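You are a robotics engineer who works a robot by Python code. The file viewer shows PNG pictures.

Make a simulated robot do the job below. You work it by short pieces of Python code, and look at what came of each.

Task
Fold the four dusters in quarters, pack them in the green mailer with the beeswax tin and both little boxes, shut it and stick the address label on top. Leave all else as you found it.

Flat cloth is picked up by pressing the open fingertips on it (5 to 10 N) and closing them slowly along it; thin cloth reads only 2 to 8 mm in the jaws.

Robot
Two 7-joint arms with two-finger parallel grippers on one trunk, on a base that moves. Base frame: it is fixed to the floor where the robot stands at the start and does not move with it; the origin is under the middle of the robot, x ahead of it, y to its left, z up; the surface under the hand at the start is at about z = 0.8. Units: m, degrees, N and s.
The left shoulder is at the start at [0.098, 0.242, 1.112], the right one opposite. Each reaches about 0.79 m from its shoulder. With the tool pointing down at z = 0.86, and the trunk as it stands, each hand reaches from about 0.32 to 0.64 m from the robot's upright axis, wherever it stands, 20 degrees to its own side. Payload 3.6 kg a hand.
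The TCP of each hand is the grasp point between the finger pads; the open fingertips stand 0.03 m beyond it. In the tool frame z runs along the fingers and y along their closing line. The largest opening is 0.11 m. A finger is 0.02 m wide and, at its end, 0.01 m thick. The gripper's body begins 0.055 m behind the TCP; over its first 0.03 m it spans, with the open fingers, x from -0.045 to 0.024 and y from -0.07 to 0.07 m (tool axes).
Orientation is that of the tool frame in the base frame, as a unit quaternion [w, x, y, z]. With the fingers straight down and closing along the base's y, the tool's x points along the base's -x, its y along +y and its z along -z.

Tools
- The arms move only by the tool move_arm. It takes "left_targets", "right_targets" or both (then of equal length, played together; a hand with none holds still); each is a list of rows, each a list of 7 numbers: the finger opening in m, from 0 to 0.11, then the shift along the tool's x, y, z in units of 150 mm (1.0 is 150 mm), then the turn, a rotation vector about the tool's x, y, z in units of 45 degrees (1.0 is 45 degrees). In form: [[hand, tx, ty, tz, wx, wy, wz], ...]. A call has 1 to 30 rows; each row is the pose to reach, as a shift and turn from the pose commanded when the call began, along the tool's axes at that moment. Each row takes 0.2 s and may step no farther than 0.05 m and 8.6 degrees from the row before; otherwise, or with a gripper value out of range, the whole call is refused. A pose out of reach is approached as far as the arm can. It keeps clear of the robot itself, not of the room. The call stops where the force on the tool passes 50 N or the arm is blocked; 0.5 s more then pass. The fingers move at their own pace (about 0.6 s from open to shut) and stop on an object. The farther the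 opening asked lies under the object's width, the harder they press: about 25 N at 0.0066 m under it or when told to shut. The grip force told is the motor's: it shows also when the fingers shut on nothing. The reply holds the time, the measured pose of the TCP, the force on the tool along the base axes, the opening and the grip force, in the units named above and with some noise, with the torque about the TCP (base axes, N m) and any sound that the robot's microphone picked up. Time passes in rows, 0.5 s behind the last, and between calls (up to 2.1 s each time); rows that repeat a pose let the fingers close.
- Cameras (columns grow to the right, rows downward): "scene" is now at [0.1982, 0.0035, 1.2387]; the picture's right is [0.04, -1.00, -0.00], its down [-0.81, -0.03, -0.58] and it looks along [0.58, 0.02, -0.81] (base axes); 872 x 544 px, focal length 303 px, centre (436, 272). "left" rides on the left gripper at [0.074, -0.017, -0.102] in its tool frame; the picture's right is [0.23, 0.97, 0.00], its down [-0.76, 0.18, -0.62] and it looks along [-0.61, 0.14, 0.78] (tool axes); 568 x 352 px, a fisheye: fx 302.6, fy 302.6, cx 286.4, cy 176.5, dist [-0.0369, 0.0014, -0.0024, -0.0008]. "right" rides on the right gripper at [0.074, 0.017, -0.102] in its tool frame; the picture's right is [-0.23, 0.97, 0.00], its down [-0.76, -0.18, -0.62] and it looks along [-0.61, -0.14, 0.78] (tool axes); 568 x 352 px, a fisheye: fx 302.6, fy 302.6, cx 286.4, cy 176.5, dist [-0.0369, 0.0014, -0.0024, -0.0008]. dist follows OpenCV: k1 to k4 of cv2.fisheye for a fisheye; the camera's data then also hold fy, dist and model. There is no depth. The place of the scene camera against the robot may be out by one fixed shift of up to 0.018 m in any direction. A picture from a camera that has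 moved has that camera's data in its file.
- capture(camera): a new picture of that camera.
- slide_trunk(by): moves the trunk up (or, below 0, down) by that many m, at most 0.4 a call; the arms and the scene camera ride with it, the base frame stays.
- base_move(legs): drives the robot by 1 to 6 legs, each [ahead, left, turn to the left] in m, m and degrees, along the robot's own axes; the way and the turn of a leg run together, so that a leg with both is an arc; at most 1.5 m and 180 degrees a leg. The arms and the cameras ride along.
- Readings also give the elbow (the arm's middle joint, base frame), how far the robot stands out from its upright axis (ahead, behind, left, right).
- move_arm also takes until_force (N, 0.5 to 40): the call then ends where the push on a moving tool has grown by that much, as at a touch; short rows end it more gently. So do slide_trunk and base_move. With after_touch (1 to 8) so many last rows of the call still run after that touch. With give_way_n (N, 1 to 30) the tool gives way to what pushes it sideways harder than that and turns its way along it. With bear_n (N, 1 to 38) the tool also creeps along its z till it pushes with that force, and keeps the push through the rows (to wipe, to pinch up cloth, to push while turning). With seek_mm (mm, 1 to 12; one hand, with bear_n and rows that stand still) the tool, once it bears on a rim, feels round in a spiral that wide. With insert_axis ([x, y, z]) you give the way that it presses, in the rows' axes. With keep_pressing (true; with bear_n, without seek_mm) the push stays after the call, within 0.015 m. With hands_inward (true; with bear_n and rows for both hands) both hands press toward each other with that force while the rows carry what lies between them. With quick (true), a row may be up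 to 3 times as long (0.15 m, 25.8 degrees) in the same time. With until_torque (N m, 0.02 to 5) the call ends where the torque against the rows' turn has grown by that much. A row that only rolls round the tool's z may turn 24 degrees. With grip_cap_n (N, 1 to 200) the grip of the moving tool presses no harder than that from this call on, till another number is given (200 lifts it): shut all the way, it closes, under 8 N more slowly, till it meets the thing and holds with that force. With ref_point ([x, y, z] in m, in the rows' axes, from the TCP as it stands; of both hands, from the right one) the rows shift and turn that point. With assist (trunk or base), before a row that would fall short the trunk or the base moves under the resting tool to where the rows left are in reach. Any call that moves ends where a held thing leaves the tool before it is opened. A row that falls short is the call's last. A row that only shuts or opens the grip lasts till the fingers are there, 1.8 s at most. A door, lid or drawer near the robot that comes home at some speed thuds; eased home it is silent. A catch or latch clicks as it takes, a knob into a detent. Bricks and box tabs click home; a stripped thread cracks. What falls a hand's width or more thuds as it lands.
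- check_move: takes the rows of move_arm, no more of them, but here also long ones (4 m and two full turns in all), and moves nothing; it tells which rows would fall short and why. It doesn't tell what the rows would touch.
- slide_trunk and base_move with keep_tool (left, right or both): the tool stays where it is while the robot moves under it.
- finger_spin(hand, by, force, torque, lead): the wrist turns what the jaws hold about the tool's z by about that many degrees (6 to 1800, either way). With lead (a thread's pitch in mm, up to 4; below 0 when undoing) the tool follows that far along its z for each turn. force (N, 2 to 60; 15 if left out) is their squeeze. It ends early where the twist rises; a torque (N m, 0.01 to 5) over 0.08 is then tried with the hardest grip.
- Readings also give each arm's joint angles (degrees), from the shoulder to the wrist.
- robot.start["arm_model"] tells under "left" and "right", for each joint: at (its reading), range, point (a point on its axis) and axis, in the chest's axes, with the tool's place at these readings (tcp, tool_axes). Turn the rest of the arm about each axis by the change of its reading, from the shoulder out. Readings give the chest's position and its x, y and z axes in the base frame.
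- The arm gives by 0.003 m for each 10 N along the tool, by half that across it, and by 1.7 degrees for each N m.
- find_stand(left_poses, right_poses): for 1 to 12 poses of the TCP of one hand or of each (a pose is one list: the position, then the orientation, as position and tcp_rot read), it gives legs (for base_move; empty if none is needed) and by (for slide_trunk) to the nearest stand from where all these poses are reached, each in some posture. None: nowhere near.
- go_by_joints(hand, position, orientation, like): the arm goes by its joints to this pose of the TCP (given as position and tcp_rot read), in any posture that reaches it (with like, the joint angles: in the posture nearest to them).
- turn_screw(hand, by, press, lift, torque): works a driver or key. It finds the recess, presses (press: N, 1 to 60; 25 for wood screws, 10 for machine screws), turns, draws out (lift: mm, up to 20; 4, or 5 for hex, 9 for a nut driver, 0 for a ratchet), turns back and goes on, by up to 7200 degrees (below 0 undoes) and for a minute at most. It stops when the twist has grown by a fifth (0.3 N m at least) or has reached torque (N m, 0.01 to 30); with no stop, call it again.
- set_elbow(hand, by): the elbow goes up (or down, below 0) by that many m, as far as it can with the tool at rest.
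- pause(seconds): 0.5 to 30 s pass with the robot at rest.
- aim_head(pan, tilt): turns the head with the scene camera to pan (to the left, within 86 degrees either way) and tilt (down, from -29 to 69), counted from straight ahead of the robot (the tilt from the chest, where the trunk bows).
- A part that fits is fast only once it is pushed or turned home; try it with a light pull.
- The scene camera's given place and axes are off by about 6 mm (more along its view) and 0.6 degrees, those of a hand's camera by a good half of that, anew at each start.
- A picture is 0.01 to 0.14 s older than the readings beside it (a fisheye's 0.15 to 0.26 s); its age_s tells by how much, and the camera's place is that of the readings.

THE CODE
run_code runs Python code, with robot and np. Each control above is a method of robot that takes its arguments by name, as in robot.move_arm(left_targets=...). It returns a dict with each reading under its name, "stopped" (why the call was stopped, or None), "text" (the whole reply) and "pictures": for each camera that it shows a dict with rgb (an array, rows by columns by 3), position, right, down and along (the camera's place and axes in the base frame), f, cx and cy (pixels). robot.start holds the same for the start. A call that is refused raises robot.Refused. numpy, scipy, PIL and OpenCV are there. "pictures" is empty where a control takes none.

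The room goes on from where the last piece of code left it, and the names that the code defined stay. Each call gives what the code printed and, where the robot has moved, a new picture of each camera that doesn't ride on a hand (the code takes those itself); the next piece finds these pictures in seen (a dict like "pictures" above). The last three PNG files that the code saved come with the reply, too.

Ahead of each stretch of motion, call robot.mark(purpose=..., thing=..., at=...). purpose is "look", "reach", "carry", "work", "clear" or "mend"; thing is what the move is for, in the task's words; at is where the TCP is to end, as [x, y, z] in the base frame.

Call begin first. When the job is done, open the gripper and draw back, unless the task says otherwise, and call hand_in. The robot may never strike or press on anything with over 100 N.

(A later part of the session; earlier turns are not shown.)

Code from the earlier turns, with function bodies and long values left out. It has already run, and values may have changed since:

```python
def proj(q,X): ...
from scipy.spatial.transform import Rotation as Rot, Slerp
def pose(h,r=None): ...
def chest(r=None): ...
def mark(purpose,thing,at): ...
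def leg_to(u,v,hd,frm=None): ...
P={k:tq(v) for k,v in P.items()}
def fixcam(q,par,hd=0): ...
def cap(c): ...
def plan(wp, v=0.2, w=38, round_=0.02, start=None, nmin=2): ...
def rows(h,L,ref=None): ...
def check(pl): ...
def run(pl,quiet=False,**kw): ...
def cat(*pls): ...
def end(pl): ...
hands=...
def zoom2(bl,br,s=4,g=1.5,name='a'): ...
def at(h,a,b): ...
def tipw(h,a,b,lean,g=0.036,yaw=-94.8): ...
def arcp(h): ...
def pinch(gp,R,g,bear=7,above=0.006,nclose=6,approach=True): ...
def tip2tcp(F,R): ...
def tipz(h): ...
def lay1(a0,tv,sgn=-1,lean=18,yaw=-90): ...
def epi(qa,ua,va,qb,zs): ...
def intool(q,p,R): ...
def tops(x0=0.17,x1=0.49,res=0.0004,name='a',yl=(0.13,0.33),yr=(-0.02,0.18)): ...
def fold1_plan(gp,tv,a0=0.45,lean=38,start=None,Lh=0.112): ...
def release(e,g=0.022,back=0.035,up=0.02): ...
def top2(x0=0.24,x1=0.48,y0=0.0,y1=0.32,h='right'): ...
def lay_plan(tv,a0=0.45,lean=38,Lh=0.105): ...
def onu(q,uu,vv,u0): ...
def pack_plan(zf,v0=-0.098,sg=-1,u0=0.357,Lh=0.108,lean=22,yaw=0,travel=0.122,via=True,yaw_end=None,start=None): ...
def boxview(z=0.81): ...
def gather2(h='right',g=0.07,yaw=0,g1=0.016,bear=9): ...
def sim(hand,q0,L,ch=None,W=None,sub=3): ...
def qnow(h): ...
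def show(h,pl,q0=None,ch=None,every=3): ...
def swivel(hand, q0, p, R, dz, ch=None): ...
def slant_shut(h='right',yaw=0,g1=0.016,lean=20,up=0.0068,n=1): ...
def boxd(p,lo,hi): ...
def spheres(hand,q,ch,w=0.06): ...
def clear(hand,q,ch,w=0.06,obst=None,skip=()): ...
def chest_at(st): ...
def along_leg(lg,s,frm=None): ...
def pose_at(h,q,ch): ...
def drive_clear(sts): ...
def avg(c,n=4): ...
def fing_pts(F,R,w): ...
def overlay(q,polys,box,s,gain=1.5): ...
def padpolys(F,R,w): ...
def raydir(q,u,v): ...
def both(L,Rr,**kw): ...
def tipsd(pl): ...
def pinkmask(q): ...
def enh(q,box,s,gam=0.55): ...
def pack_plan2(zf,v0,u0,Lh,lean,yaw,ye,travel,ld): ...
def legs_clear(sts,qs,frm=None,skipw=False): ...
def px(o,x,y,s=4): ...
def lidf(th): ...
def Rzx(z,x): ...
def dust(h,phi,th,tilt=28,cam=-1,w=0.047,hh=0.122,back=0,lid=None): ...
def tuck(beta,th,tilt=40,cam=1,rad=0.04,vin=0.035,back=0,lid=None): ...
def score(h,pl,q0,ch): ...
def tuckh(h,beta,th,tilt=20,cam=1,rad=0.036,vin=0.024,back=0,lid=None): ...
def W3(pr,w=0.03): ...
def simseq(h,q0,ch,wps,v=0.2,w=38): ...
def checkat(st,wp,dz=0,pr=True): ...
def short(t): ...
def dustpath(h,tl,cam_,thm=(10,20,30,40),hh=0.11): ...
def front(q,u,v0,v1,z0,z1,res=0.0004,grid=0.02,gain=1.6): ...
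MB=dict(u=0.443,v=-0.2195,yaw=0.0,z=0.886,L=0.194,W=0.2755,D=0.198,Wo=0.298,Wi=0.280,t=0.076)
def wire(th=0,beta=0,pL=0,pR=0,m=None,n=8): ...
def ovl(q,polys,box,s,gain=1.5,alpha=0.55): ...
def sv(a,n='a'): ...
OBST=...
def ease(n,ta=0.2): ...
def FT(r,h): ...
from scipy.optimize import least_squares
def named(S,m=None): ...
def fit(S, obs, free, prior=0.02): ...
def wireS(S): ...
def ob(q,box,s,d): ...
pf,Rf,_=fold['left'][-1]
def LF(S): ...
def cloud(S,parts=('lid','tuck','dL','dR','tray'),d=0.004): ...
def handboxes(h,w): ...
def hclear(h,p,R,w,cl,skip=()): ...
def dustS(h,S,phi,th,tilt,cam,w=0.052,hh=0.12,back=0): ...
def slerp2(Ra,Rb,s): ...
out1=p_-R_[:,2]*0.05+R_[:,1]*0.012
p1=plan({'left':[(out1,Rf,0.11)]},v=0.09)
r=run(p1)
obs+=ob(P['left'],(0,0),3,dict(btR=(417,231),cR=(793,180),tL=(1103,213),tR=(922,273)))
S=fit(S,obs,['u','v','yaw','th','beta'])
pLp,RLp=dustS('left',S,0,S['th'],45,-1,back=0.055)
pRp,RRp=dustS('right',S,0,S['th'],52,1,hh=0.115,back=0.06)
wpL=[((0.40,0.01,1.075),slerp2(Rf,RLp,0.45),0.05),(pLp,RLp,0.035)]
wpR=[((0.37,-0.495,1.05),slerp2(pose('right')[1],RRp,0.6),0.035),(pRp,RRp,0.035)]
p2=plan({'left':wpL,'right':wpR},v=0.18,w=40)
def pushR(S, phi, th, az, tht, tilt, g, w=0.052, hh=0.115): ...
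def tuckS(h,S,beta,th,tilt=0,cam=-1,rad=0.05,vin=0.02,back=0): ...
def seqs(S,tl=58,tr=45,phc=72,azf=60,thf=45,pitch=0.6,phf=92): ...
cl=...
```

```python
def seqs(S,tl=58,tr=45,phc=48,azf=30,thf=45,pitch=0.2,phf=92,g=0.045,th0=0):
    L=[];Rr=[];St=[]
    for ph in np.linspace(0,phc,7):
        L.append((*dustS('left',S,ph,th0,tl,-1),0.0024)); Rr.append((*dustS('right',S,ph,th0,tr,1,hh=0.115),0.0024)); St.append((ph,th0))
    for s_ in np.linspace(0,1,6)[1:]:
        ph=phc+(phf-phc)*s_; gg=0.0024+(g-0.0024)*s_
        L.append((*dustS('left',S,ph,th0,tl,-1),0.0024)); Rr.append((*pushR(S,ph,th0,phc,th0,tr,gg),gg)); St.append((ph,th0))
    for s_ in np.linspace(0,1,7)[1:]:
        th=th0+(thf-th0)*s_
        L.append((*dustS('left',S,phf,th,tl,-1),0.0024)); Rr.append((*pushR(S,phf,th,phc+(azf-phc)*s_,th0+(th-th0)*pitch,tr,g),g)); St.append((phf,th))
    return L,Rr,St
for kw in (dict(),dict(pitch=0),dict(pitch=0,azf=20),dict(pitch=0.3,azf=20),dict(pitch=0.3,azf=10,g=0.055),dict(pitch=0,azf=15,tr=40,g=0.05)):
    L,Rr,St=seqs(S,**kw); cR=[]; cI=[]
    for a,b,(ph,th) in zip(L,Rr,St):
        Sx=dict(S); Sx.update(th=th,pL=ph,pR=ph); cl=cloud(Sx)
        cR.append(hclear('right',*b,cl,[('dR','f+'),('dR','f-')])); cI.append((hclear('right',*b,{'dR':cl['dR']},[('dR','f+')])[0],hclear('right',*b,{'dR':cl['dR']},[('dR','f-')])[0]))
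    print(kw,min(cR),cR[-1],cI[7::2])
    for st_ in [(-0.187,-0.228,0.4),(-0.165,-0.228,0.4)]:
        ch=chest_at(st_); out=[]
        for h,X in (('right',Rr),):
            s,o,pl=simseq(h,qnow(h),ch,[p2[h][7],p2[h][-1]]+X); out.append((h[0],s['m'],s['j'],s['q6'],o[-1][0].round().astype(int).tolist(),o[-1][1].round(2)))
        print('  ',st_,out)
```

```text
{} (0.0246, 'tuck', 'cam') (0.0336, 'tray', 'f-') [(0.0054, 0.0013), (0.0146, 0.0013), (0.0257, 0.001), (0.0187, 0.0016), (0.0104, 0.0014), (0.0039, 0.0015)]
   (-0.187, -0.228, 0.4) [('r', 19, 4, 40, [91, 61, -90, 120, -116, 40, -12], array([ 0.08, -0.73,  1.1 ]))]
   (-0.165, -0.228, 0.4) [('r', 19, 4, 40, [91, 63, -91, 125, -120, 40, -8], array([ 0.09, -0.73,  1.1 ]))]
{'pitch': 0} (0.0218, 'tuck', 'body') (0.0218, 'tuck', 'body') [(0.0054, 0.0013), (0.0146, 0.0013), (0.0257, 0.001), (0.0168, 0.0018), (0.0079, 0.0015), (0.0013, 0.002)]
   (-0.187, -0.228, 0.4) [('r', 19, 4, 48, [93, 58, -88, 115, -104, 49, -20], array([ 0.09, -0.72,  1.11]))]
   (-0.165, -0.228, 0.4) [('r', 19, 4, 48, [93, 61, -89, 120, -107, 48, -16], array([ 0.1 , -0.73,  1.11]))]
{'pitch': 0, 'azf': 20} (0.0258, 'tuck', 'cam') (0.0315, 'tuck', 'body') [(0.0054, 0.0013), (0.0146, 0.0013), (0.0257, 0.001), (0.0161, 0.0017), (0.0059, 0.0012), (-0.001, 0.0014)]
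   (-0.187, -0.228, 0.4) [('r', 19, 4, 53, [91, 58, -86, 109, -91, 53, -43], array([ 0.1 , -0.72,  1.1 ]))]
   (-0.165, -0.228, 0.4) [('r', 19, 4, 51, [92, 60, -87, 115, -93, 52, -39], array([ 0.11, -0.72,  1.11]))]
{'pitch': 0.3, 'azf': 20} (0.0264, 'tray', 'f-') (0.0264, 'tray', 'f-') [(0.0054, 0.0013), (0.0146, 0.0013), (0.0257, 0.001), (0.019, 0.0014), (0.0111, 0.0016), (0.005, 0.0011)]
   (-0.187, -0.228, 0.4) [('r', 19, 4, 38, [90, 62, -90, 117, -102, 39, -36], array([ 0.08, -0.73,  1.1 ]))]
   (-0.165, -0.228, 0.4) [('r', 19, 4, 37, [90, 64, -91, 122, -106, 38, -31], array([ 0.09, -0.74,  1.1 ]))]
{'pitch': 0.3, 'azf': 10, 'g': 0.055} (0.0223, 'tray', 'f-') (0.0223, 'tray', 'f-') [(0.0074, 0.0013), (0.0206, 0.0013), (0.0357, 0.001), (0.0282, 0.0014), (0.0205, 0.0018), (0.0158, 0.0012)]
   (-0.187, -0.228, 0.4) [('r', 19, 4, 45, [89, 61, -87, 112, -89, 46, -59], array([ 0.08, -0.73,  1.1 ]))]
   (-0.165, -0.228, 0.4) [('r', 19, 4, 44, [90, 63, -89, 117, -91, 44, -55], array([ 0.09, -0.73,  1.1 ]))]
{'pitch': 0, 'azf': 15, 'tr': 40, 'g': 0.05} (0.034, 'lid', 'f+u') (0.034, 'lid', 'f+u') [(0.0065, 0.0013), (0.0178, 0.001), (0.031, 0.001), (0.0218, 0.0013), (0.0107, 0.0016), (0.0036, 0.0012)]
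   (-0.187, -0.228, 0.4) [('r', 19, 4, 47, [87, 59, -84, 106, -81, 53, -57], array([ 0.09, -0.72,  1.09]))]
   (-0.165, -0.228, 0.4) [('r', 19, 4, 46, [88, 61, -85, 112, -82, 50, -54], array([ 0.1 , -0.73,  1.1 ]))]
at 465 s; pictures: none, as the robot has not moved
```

```python
TL,TR=56,45
pLp,RLp=dustS('left',S,0,0,TL,-1,back=0.062); pRp,RRp=dustS('right',S,0,0,TR,1,hh=0.115,back=0.052)
wpL=[((0.40,0.012,1.085),slerp2(Rf,RLp,0.45),0.05),(pLp,RLp,0.035)]
wpR=[((0.38,-0.505,1.045),slerp2(pose('right')[1],RRp,0.6),0.035),(pRp,RRp,0.035)]
p2=plan({'left':wpL,'right':wpR},v=0.18,w=40)
cl=cloud(S); mins=[]
for h in ('left','right'): c=[hclear(h,p,R,w,cl)[0] for p,R,w in p2[h]]; mins.append(min(c)); print(h,c)
ok=check(p2)
L,Rr,St=seqs(S,tl=TL,tr=TR,azf=30,pitch=0.25,g=0.05)
tk=[(*tuckS('right',S,40,45,back=0.05),0.04),(*tuckS('right',S,40,45),0.003)]+[(*tuckS('right',S,b,t),0.003) for b,t in ((60,45),(80,48),(100,55),(104,62),(104,68),(101,72))]
s,o,pl=simseq('right',qnow('right'),chest(),[p2['right'][7],p2['right'][-1]]+Rr+[(Rr[-1][0]+[-0.01,-0.04,0.02],Rr[-1][1],0.04)]+tk); print(s,o[-1][0].round(),o[-1][1].round(2),o[-1][3].round(2),clear('right',o[-1][0],chest(),0.003,{'table':OBST['table']}))
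s,o,pl=simseq('left',qnow('left'),chest(),[p2['left'][7],p2['left'][-1]]+L); print(s,o[-1][0].round(),o[-1][1].round(2))
if ok and min(mins)>0.009:
    mark('reach','green mailer',dustS('left',S,0,0,TL,-1)[0])
    r=run(p2)
    for h in ('left','right'): P[h]=avg(h,4)
    P['s']=avg('scene',3)
    sv(ovl(P['left'],wireS(S),(0,0,568,352),3,1.5),'b'); sv(ovl(P['right'],wireS(S),(0,0,568,352),3,1.5),'c')
```

```text
left [0.0556, 0.0524, 0.0524, 0.054, 0.0562, 0.0571, 0.0494, 0.0412, 0.0337, 0.0275, 0.0232, 0.0217, 0.0221, 0.0244, 0.0246]
right [0.1121, 0.1149, 0.1249, 0.1186, 0.1068, 0.0994, 0.0916, 0.0769, 0.0615, 0.046, 0.0312, 0.0188, 0.0136, 0.016, 0.0185]
check: 15 rows every row is in reach
{'m': 16, 'j': 4, 'q6': 37, 'err': np.float64(0.0), 'step': 26, 'elz': np.float64(0.98)} [  54.   51.  -65.   89.  -38.   68. -119.] [ 0.06 -0.69  0.98] [ 0.3  -0.56  0.9 ] (0.042, 'table', 'body')
{'m': 11, 'j': 4, 'q6': 62, 'err': np.float64(0.0), 'step': 13, 'elz': np.float64(0.89)} [  79.   38. -102.  131.   23. -121.  142.] [0.14 0.19 1.03]
t 468.6 stopped None stand [-0.187 -0.228  0.4  ] chest z 1.1369 out [0.74, 0.31, 0.44, 0.43]
  L [0.4682 0.0238 1.0826] z [ 0.02 -0.56 -0.83] x [-0.04  0.83 -0.56] w 0.0559 g 0.0 F [-1.3 -0.9  0.8] el [0.19 0.14 1.15] q [ 102   27  -57   40  143 -128  -25]
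  R [ 0.4861 -0.4648  1.0594] z [-0.03  0.7  -0.71] x [-0.03  0.71  0.7 ] w 0.0351 g 0.0 F [ 0.2  0.1 -0.1] el [ 0.21 -0.53  1.16] q [ 108   17  -96    9  -85  126 -138]
  >> left joints allow a turn about the tool's z of: [170.0, -210.0]
  >> right joints allow a turn about the tool's z of: [310.0, -40.0]
  >> stops so far: 1, the hardest at 60 N
at 470 s; pictures: scene, b.png, c.png
```

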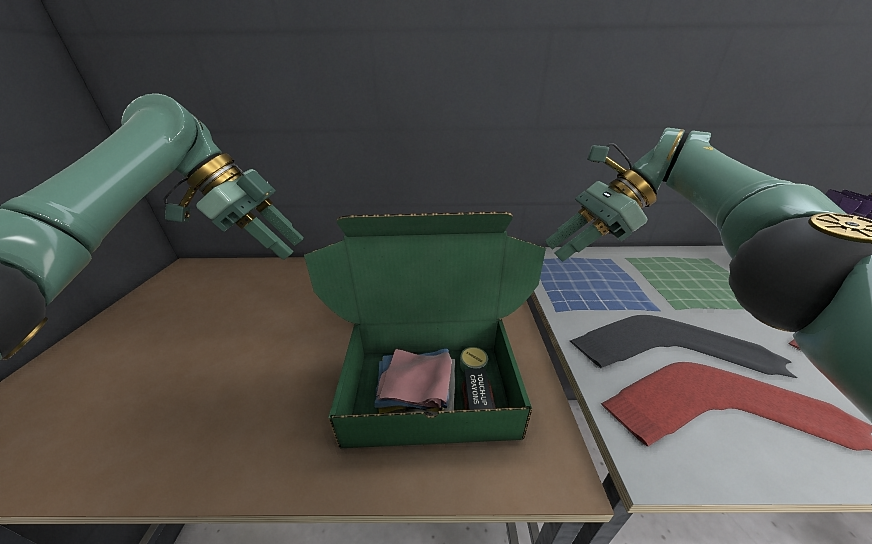

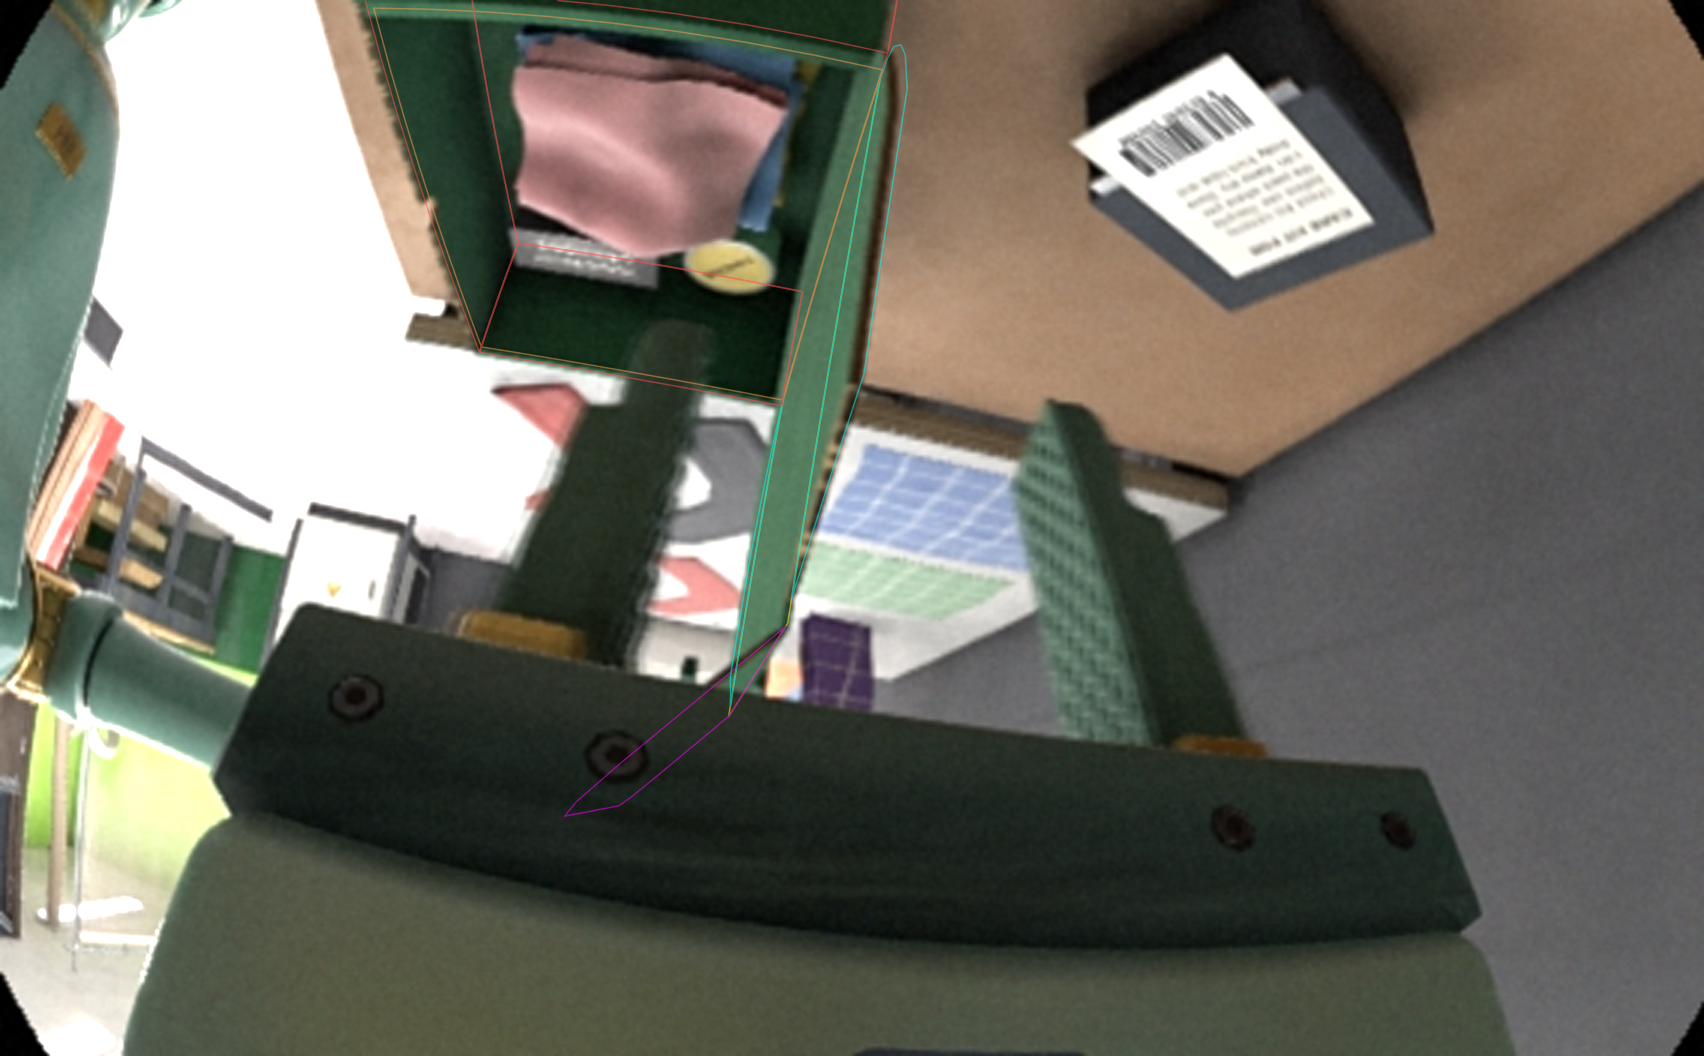

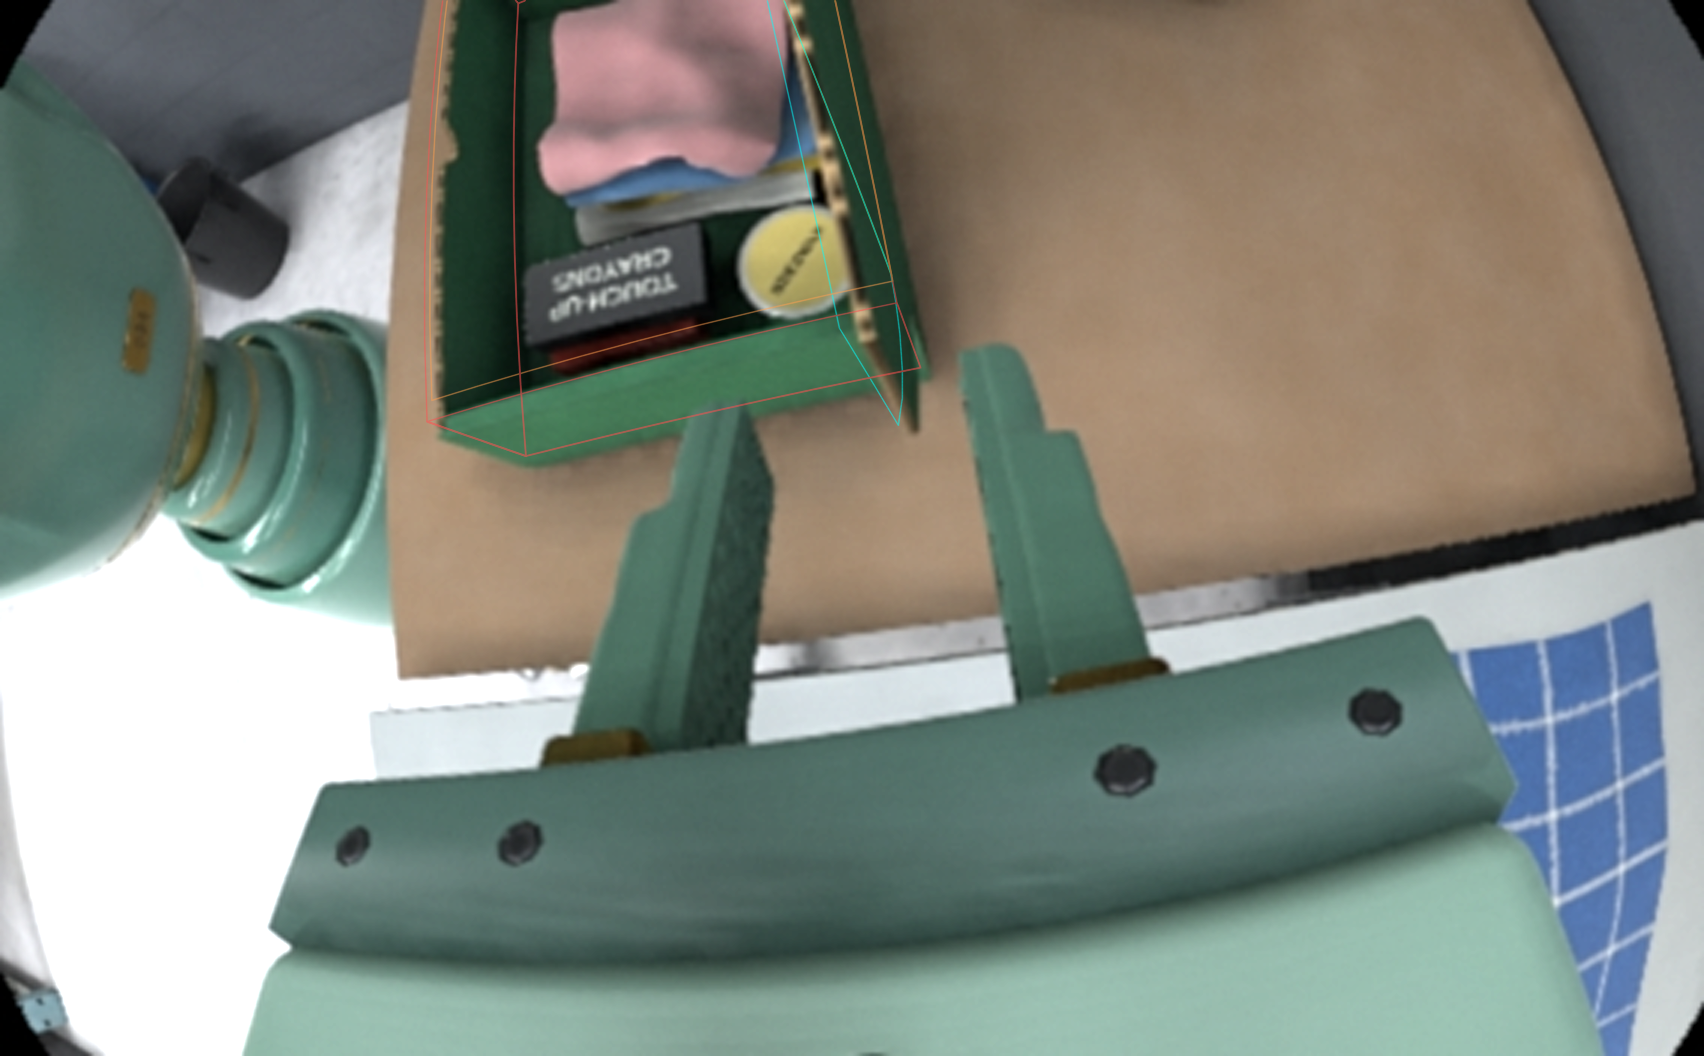

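```python
for h in ('left','right'): P[h]=avg(h,6)
PLab=P['left']
sv(ovl(P['left'],wireS(S),(110,0,330,230),6,1.8,0.4),'b'); sv(ovl(P['right'],wireS(S),(130,0,340,170),7,1.6,0.4),'c')
```

```text
at 470 s; pictures: b.png, c.png
```

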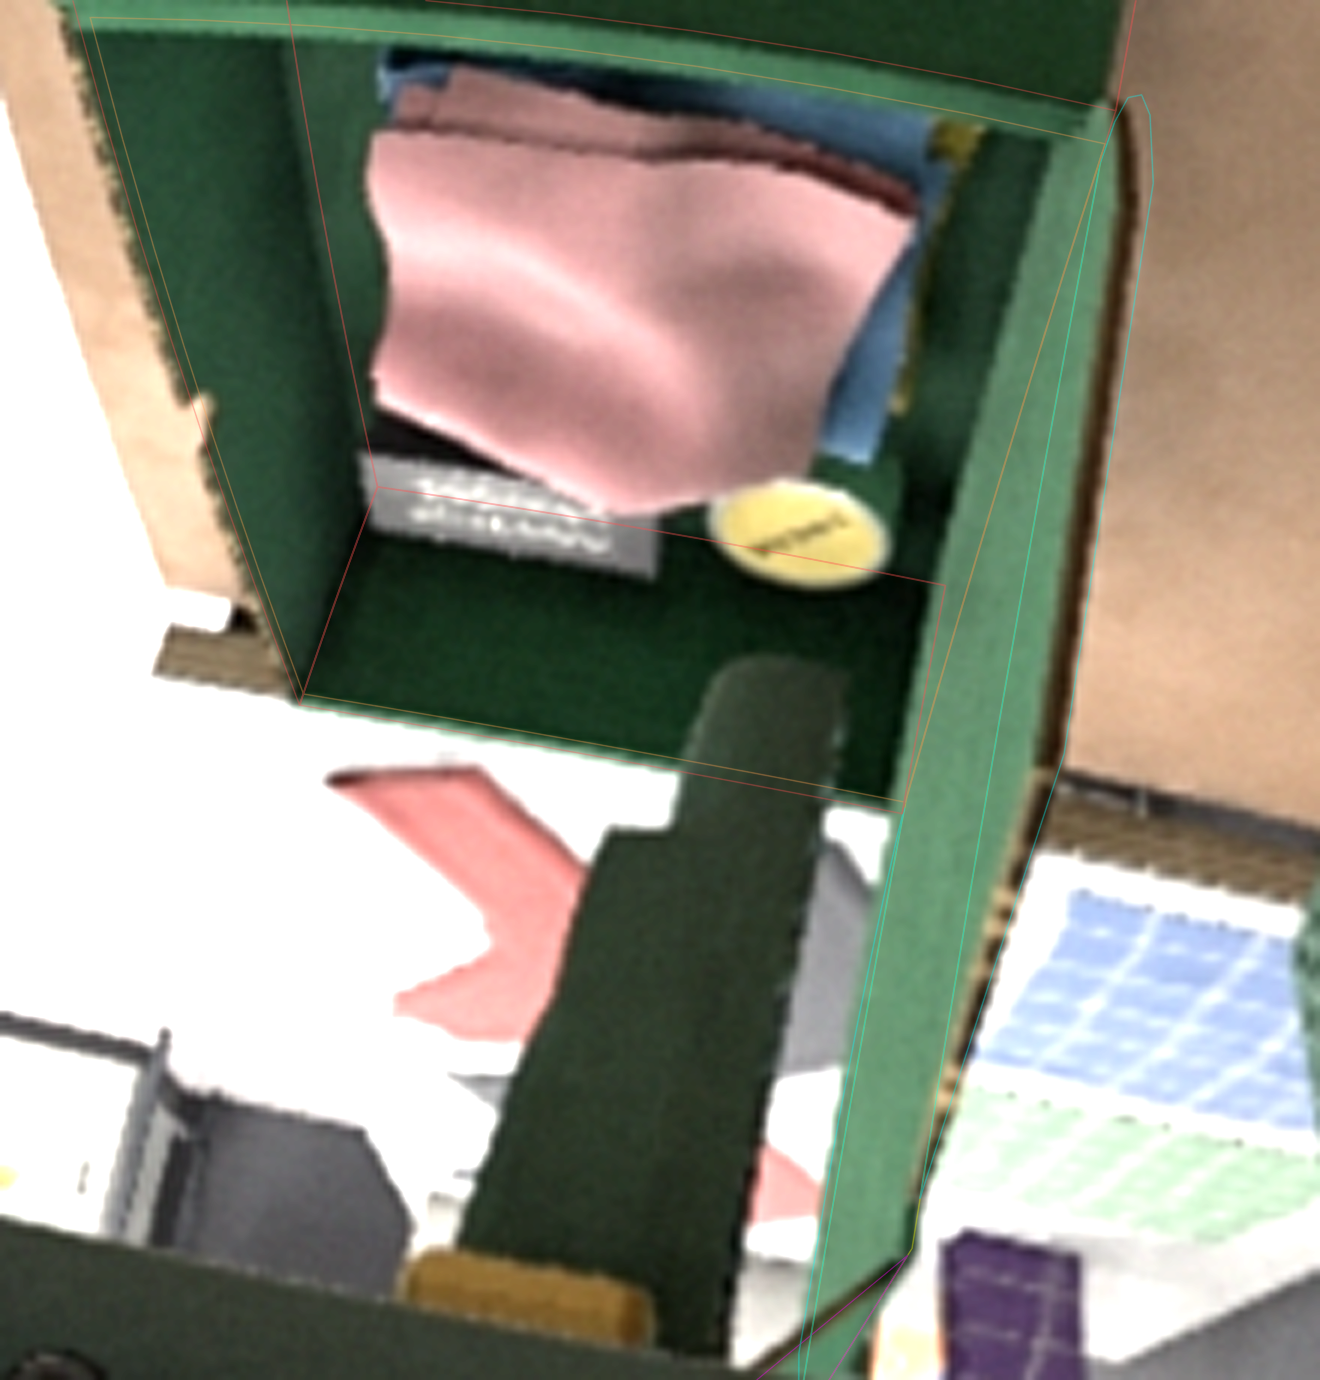

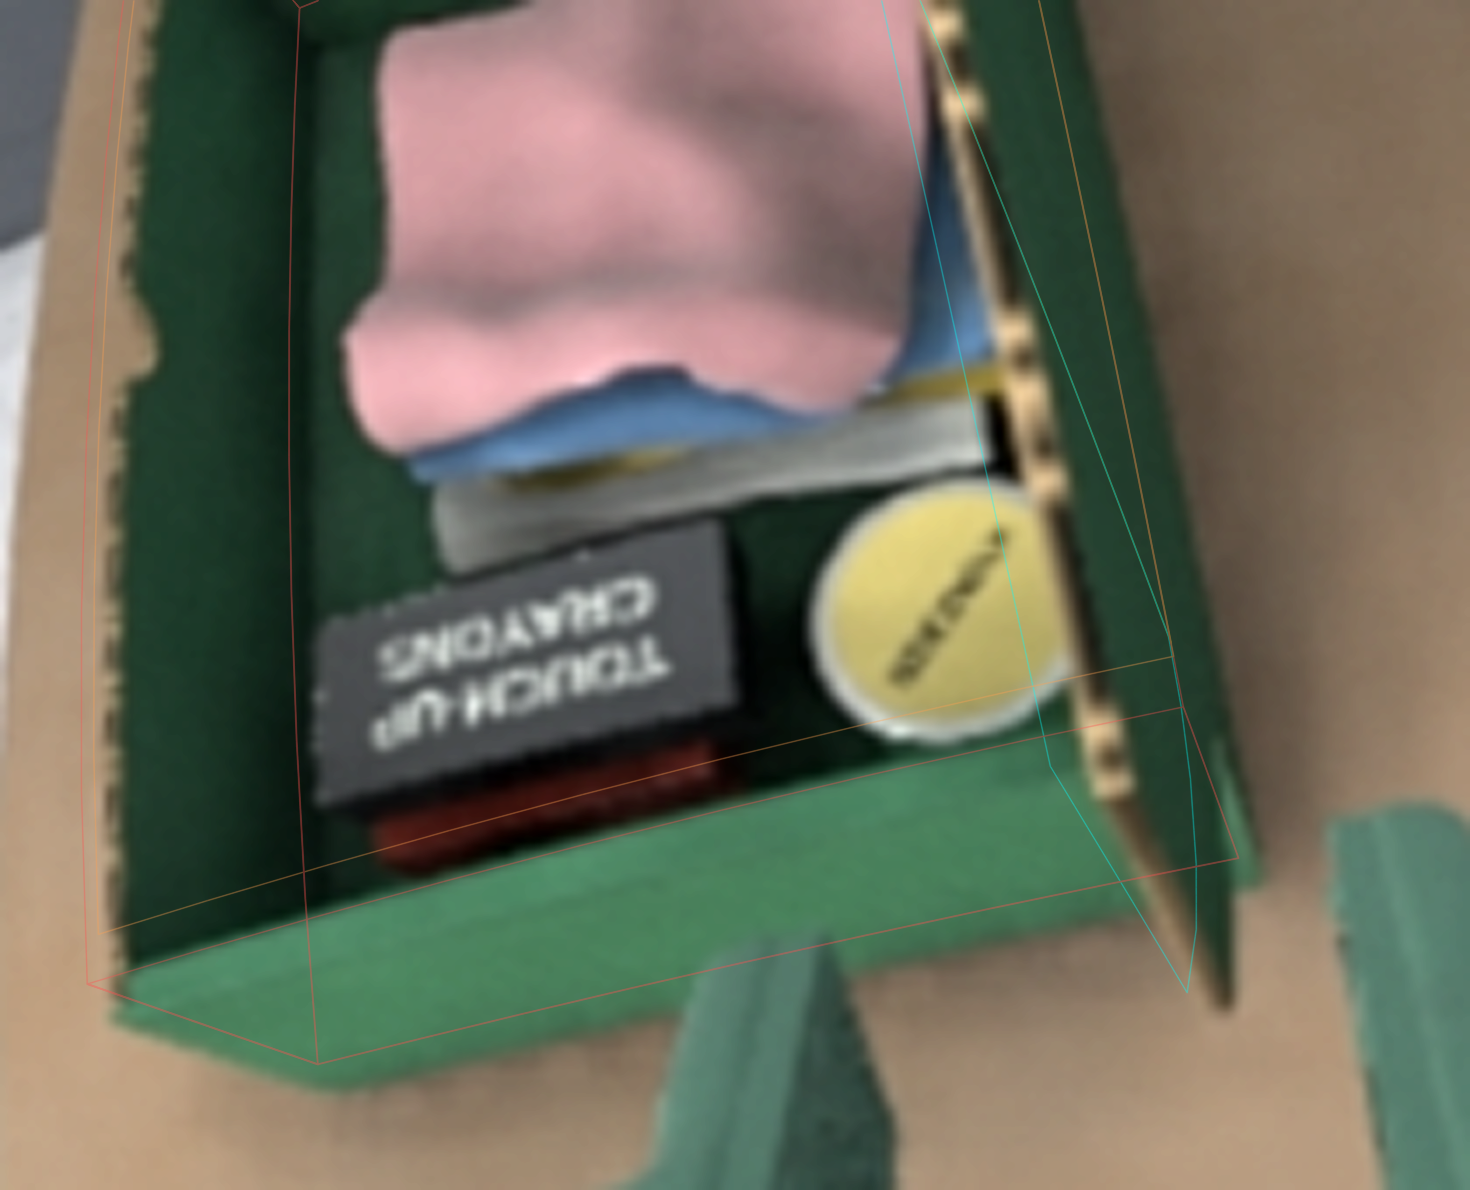

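```python
def fitoff(S,obs,rot=True):
    q=obs[0][0]; N=named(S); c=np.array(q['position'])
    def res(x):
        Rr_=Rot.from_rotvec(np.radians(x[3:6])).as_matrix()
        return np.concatenate([proj(q,c+Rr_@(N[n]+x[:3]*0.001-c))-[a,b] for q,n,a,b in obs]+[x[:3]*0.1,x[3:]*(1.5 if rot else 100)])
    o=least_squares(res,np.zeros(6)); print(o.x.round(2),o.fun[:2*len(obs)].round(1)); return o.x
obsR=ob(P['right'],(130,0),7,dict(ftR=(112,1018),fbR=(335,1092),bbR=(1262,885),btR=(1215,738),d1R=(1112,793),d2R=(1226,1012)))
fitoff(S,obsR); fitoff(S,obsR,False)
obsL=ob(P['left'],(110,0),6,dict(ftR=(296,703),btR=(893,815),btL=(1105,103),d1L=(1046,775),lL=(912,1250)))
fitoff(S,obsL); fitoff(S,obsL,False)
```

```text
[ 4.2  -0.2  -1.45 -0.71 -0.01  0.44] [-0.2 -0.7  0.6  0.2 -0.2 -0.1 -0.6 -0.6 -0.1 -0.1  0.4  0.9]
[ 3.85 -3.53 -1.18 -0.   -0.    0.  ] [-0.6 -2.6  0.2 -2.  -0.1 -1.6 -0.4 -1.7  0.1  2.2  0.3  1.3]
[-0.43 -1.69  2.59  0.41  0.44  0.08] [-0.2  0.2  0.7 -1.1 -0.2  1.2  0.7 -0.9 -1.1  0.9]
[-1.04 -0.12  1.28  0.    0.   -0.  ] [-0.2  0.8  0.8  0.2  0.6  1.8  0.8 -1.9 -1.7  1.1]
at 470 s; pictures: none, as the robot has not moved
```

```python
offL=np.array([-0.0013,-0.0005,0.0015]); offR0=np.array([0.0045,-0.0015,-0.002]); offR1=np.array([0.0015,-0.001,-0.003])
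PHC,GP=48,0.05
def stepL(ph,th): p,R=dustS('left',S,ph*93/95,th,TL,-1); return (p+offL,R,0.0)
def stepR(ph,th,g=None):
    off=offR0+(offR1-offR0)*min(1,ph/95)
    if ph<=PHC: p,R=dustS('right',S,ph,th,TR,1,hh=0.115); return (p+off,R,0.0)
    s_=(ph-PHC)/(95-PHC); gg=0.0024+(GP-0.0024)*min(1,s_)
    p,R=pushR(S,ph,th,PHC+(30-PHC)*th/45,th*0.25,TR,gg); return (p+off,R,gg)
def foldrows(seq):
    Lr=[stepL(*x) for x in seq]; Rr=[stepR(*x) for x in seq]; return {'left':Lr,'right':Rr}
phs=95*ease(20,0.18); seq1=[(ph,12*max(0,(ph-55)/40)**1.5) for ph in phs]
f1=foldrows(seq1)
ws=[0.0]+[x[2] for x in f1['right']][:-1]; ws[-1]=GP; f1['right']=[(p,R,w_) for (p,R,_),w_ in zip(f1['right'],ws)]
print(np.round(ws,4))
seq2=[(95,12+33*s_) for s_ in ease(10,0.25)]; f2=foldrows(seq2)
gL,gR=stepL(0,0),stepR(0,0)
pin=plan({'left':[(gL[0],gL[1],0.02)],'right':[(gR[0],gR[1],0.02)]},v=0.09)
ok=check(cat(pin,f1,f2))
if ok:
    r=run(pin,quiet=True,grip_cap_n=20); print(r['stopped'],r['left_width'],r['right_width'],FT(r,'left'),FT(r,'right'))
    mark('work','green mailer',f2['left'][-1][0])
    r=run({'left':[gL],'right':[gR]}); print(FT(r,'left'),FT(r,'right'))
    hands()
```

```text
[0.     0.     0.     0.     0.     0.     0.     0.     0.     0.     0.     0.0078 0.0136 0.0195 0.0254 0.0312 0.0371 0.0427 0.0467 0.05  ]
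check: 35 rows every row is in reach
None 0.02 0.0203 (array([-1.35, -0.34,  0.7 ]), array([ 0.092, -0.151,  0.09 ])) (array([-0.04,  0.22, -0.5 ]), array([ 0.036, -0.021, -0.04 ]))
t 472.0 stopped None stand [-0.187 -0.228  0.4  ] chest z 1.1378 out [0.73, 0.31, 0.44, 0.41]
  L [ 0.4682 -0.0112  1.0324] z [ 0.02 -0.56 -0.83] x [-0.03  0.83 -0.56] w 0.0023 g 25.1 F [-1.1  1.3  0.5] el [0.19 0.14 1.11] q [  94   27  -56   48  136 -118  -27]
  R [ 0.4889 -0.4308  1.0203] z [-0.02  0.71 -0.7 ] x [-0.02  0.7   0.71] w 0.0023 g 22.8 F [ 0.4 -2.5  1.6] el [ 0.2  -0.56  1.14] q [ 103   24  -89   28  -80  108 -120]
  >> left joints allow a turn about the tool's z of: [170.0, -210.0]
  >> right joints allow a turn about the tool's z of: [290.0, -50.0]
  >> stops so far: 1, the hardest at 60 N
(array([-1.07,  1.35,  0.5 ]), array([-0.084, -0.111,  0.1  ])) (array([ 0.42, -2.51,  1.6 ]), array([0.074, 0.114, 0.1  ]))
at 472 s; pictures: scene, hands.png
```

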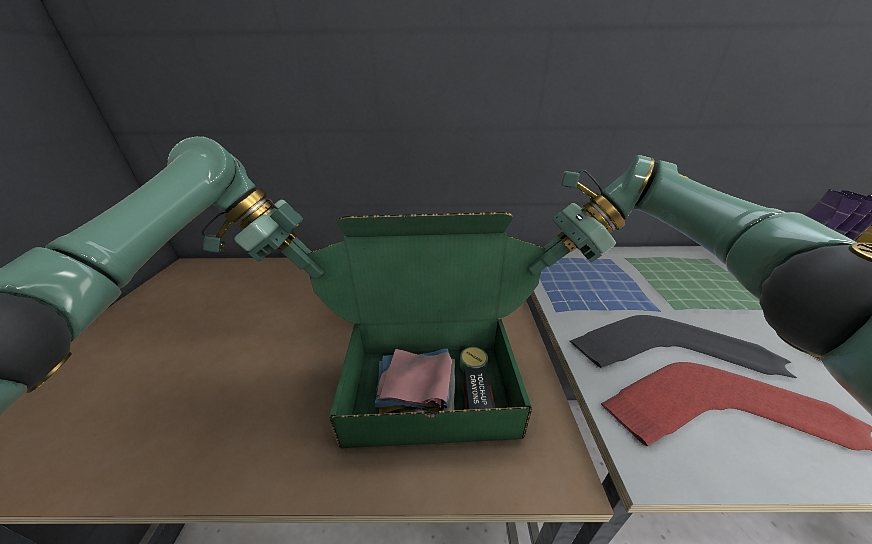

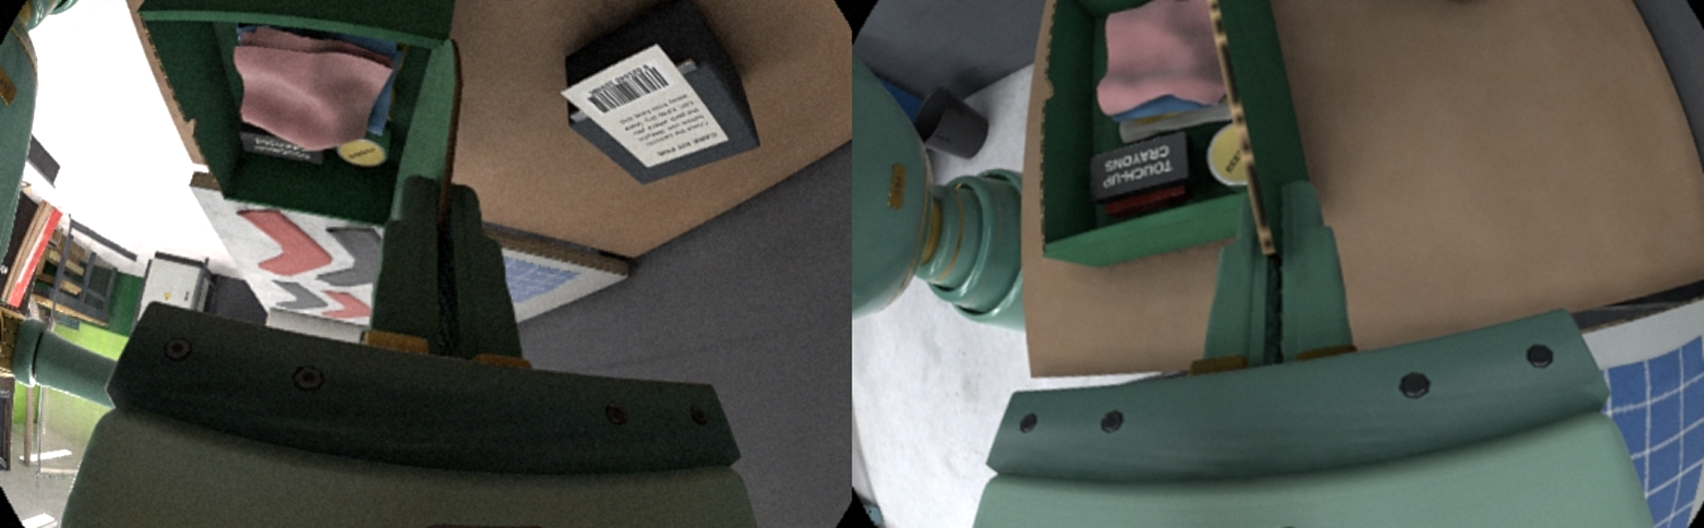

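```python
mark('work','green mailer',f1['left'][-1][0])
r=run(f1); print(FT(r,'left'),FT(r,'right'))
for h in ('left','right'): P[h]=avg(h,3)
P['s']=avg('scene',3)
Sx=dict(S); Sx.update(th=12,pL=93,pR=95)
sv(ovl(P['left'],wireS(Sx),(0,0,568,352),3,1.8),'b'); sv(ovl(P['right'],wireS(Sx),(0,0,568,352),3,1.5),'c'); sv(ovl(P['s'],wireS(Sx),(260,160,620,470),4),'a')
```

```text
t 476.5 stopped None stand [-0.187 -0.228  0.4  ] chest z 1.1381 out [0.6, 0.31, 0.47, 0.54]
  L [ 0.3731 -0.0869  1.015 ] z [ 0.72  0.05 -0.69] x [-0.69 -0.07 -0.72] w 0.0023 g 24.8 F [-0.8  1.9  0.5] el [0.17 0.18 1.1 ] q [  94   37  -79  119   79 -114  120]
  R [ 0.3747 -0.3602  1.0036] z [ 0.5   0.53 -0.68] x [0.43 0.53 0.73] w 0.051 g 1.7 F [ 1.4 -2.8  0.2] el [ 0.12 -0.7   1.13] q [ 101   54  -90  115 -120   52    4]
  >> left joints allow a turn about the tool's z of: [290.0, -50.0]
  >> right joints allow a turn about the tool's z of: [210.0, -210.0]
  >> stops so far: 1, the hardest at 60 N
(array([-0.81,  1.9 ,  0.5 ]), array([0.054, 0.078, 0.25 ])) (array([ 1.38, -2.79,  0.2 ]), array([ 0.004, -0.022, -0.11 ]))
at 477 s; pictures: scene, b.png, c.png, a.png
```

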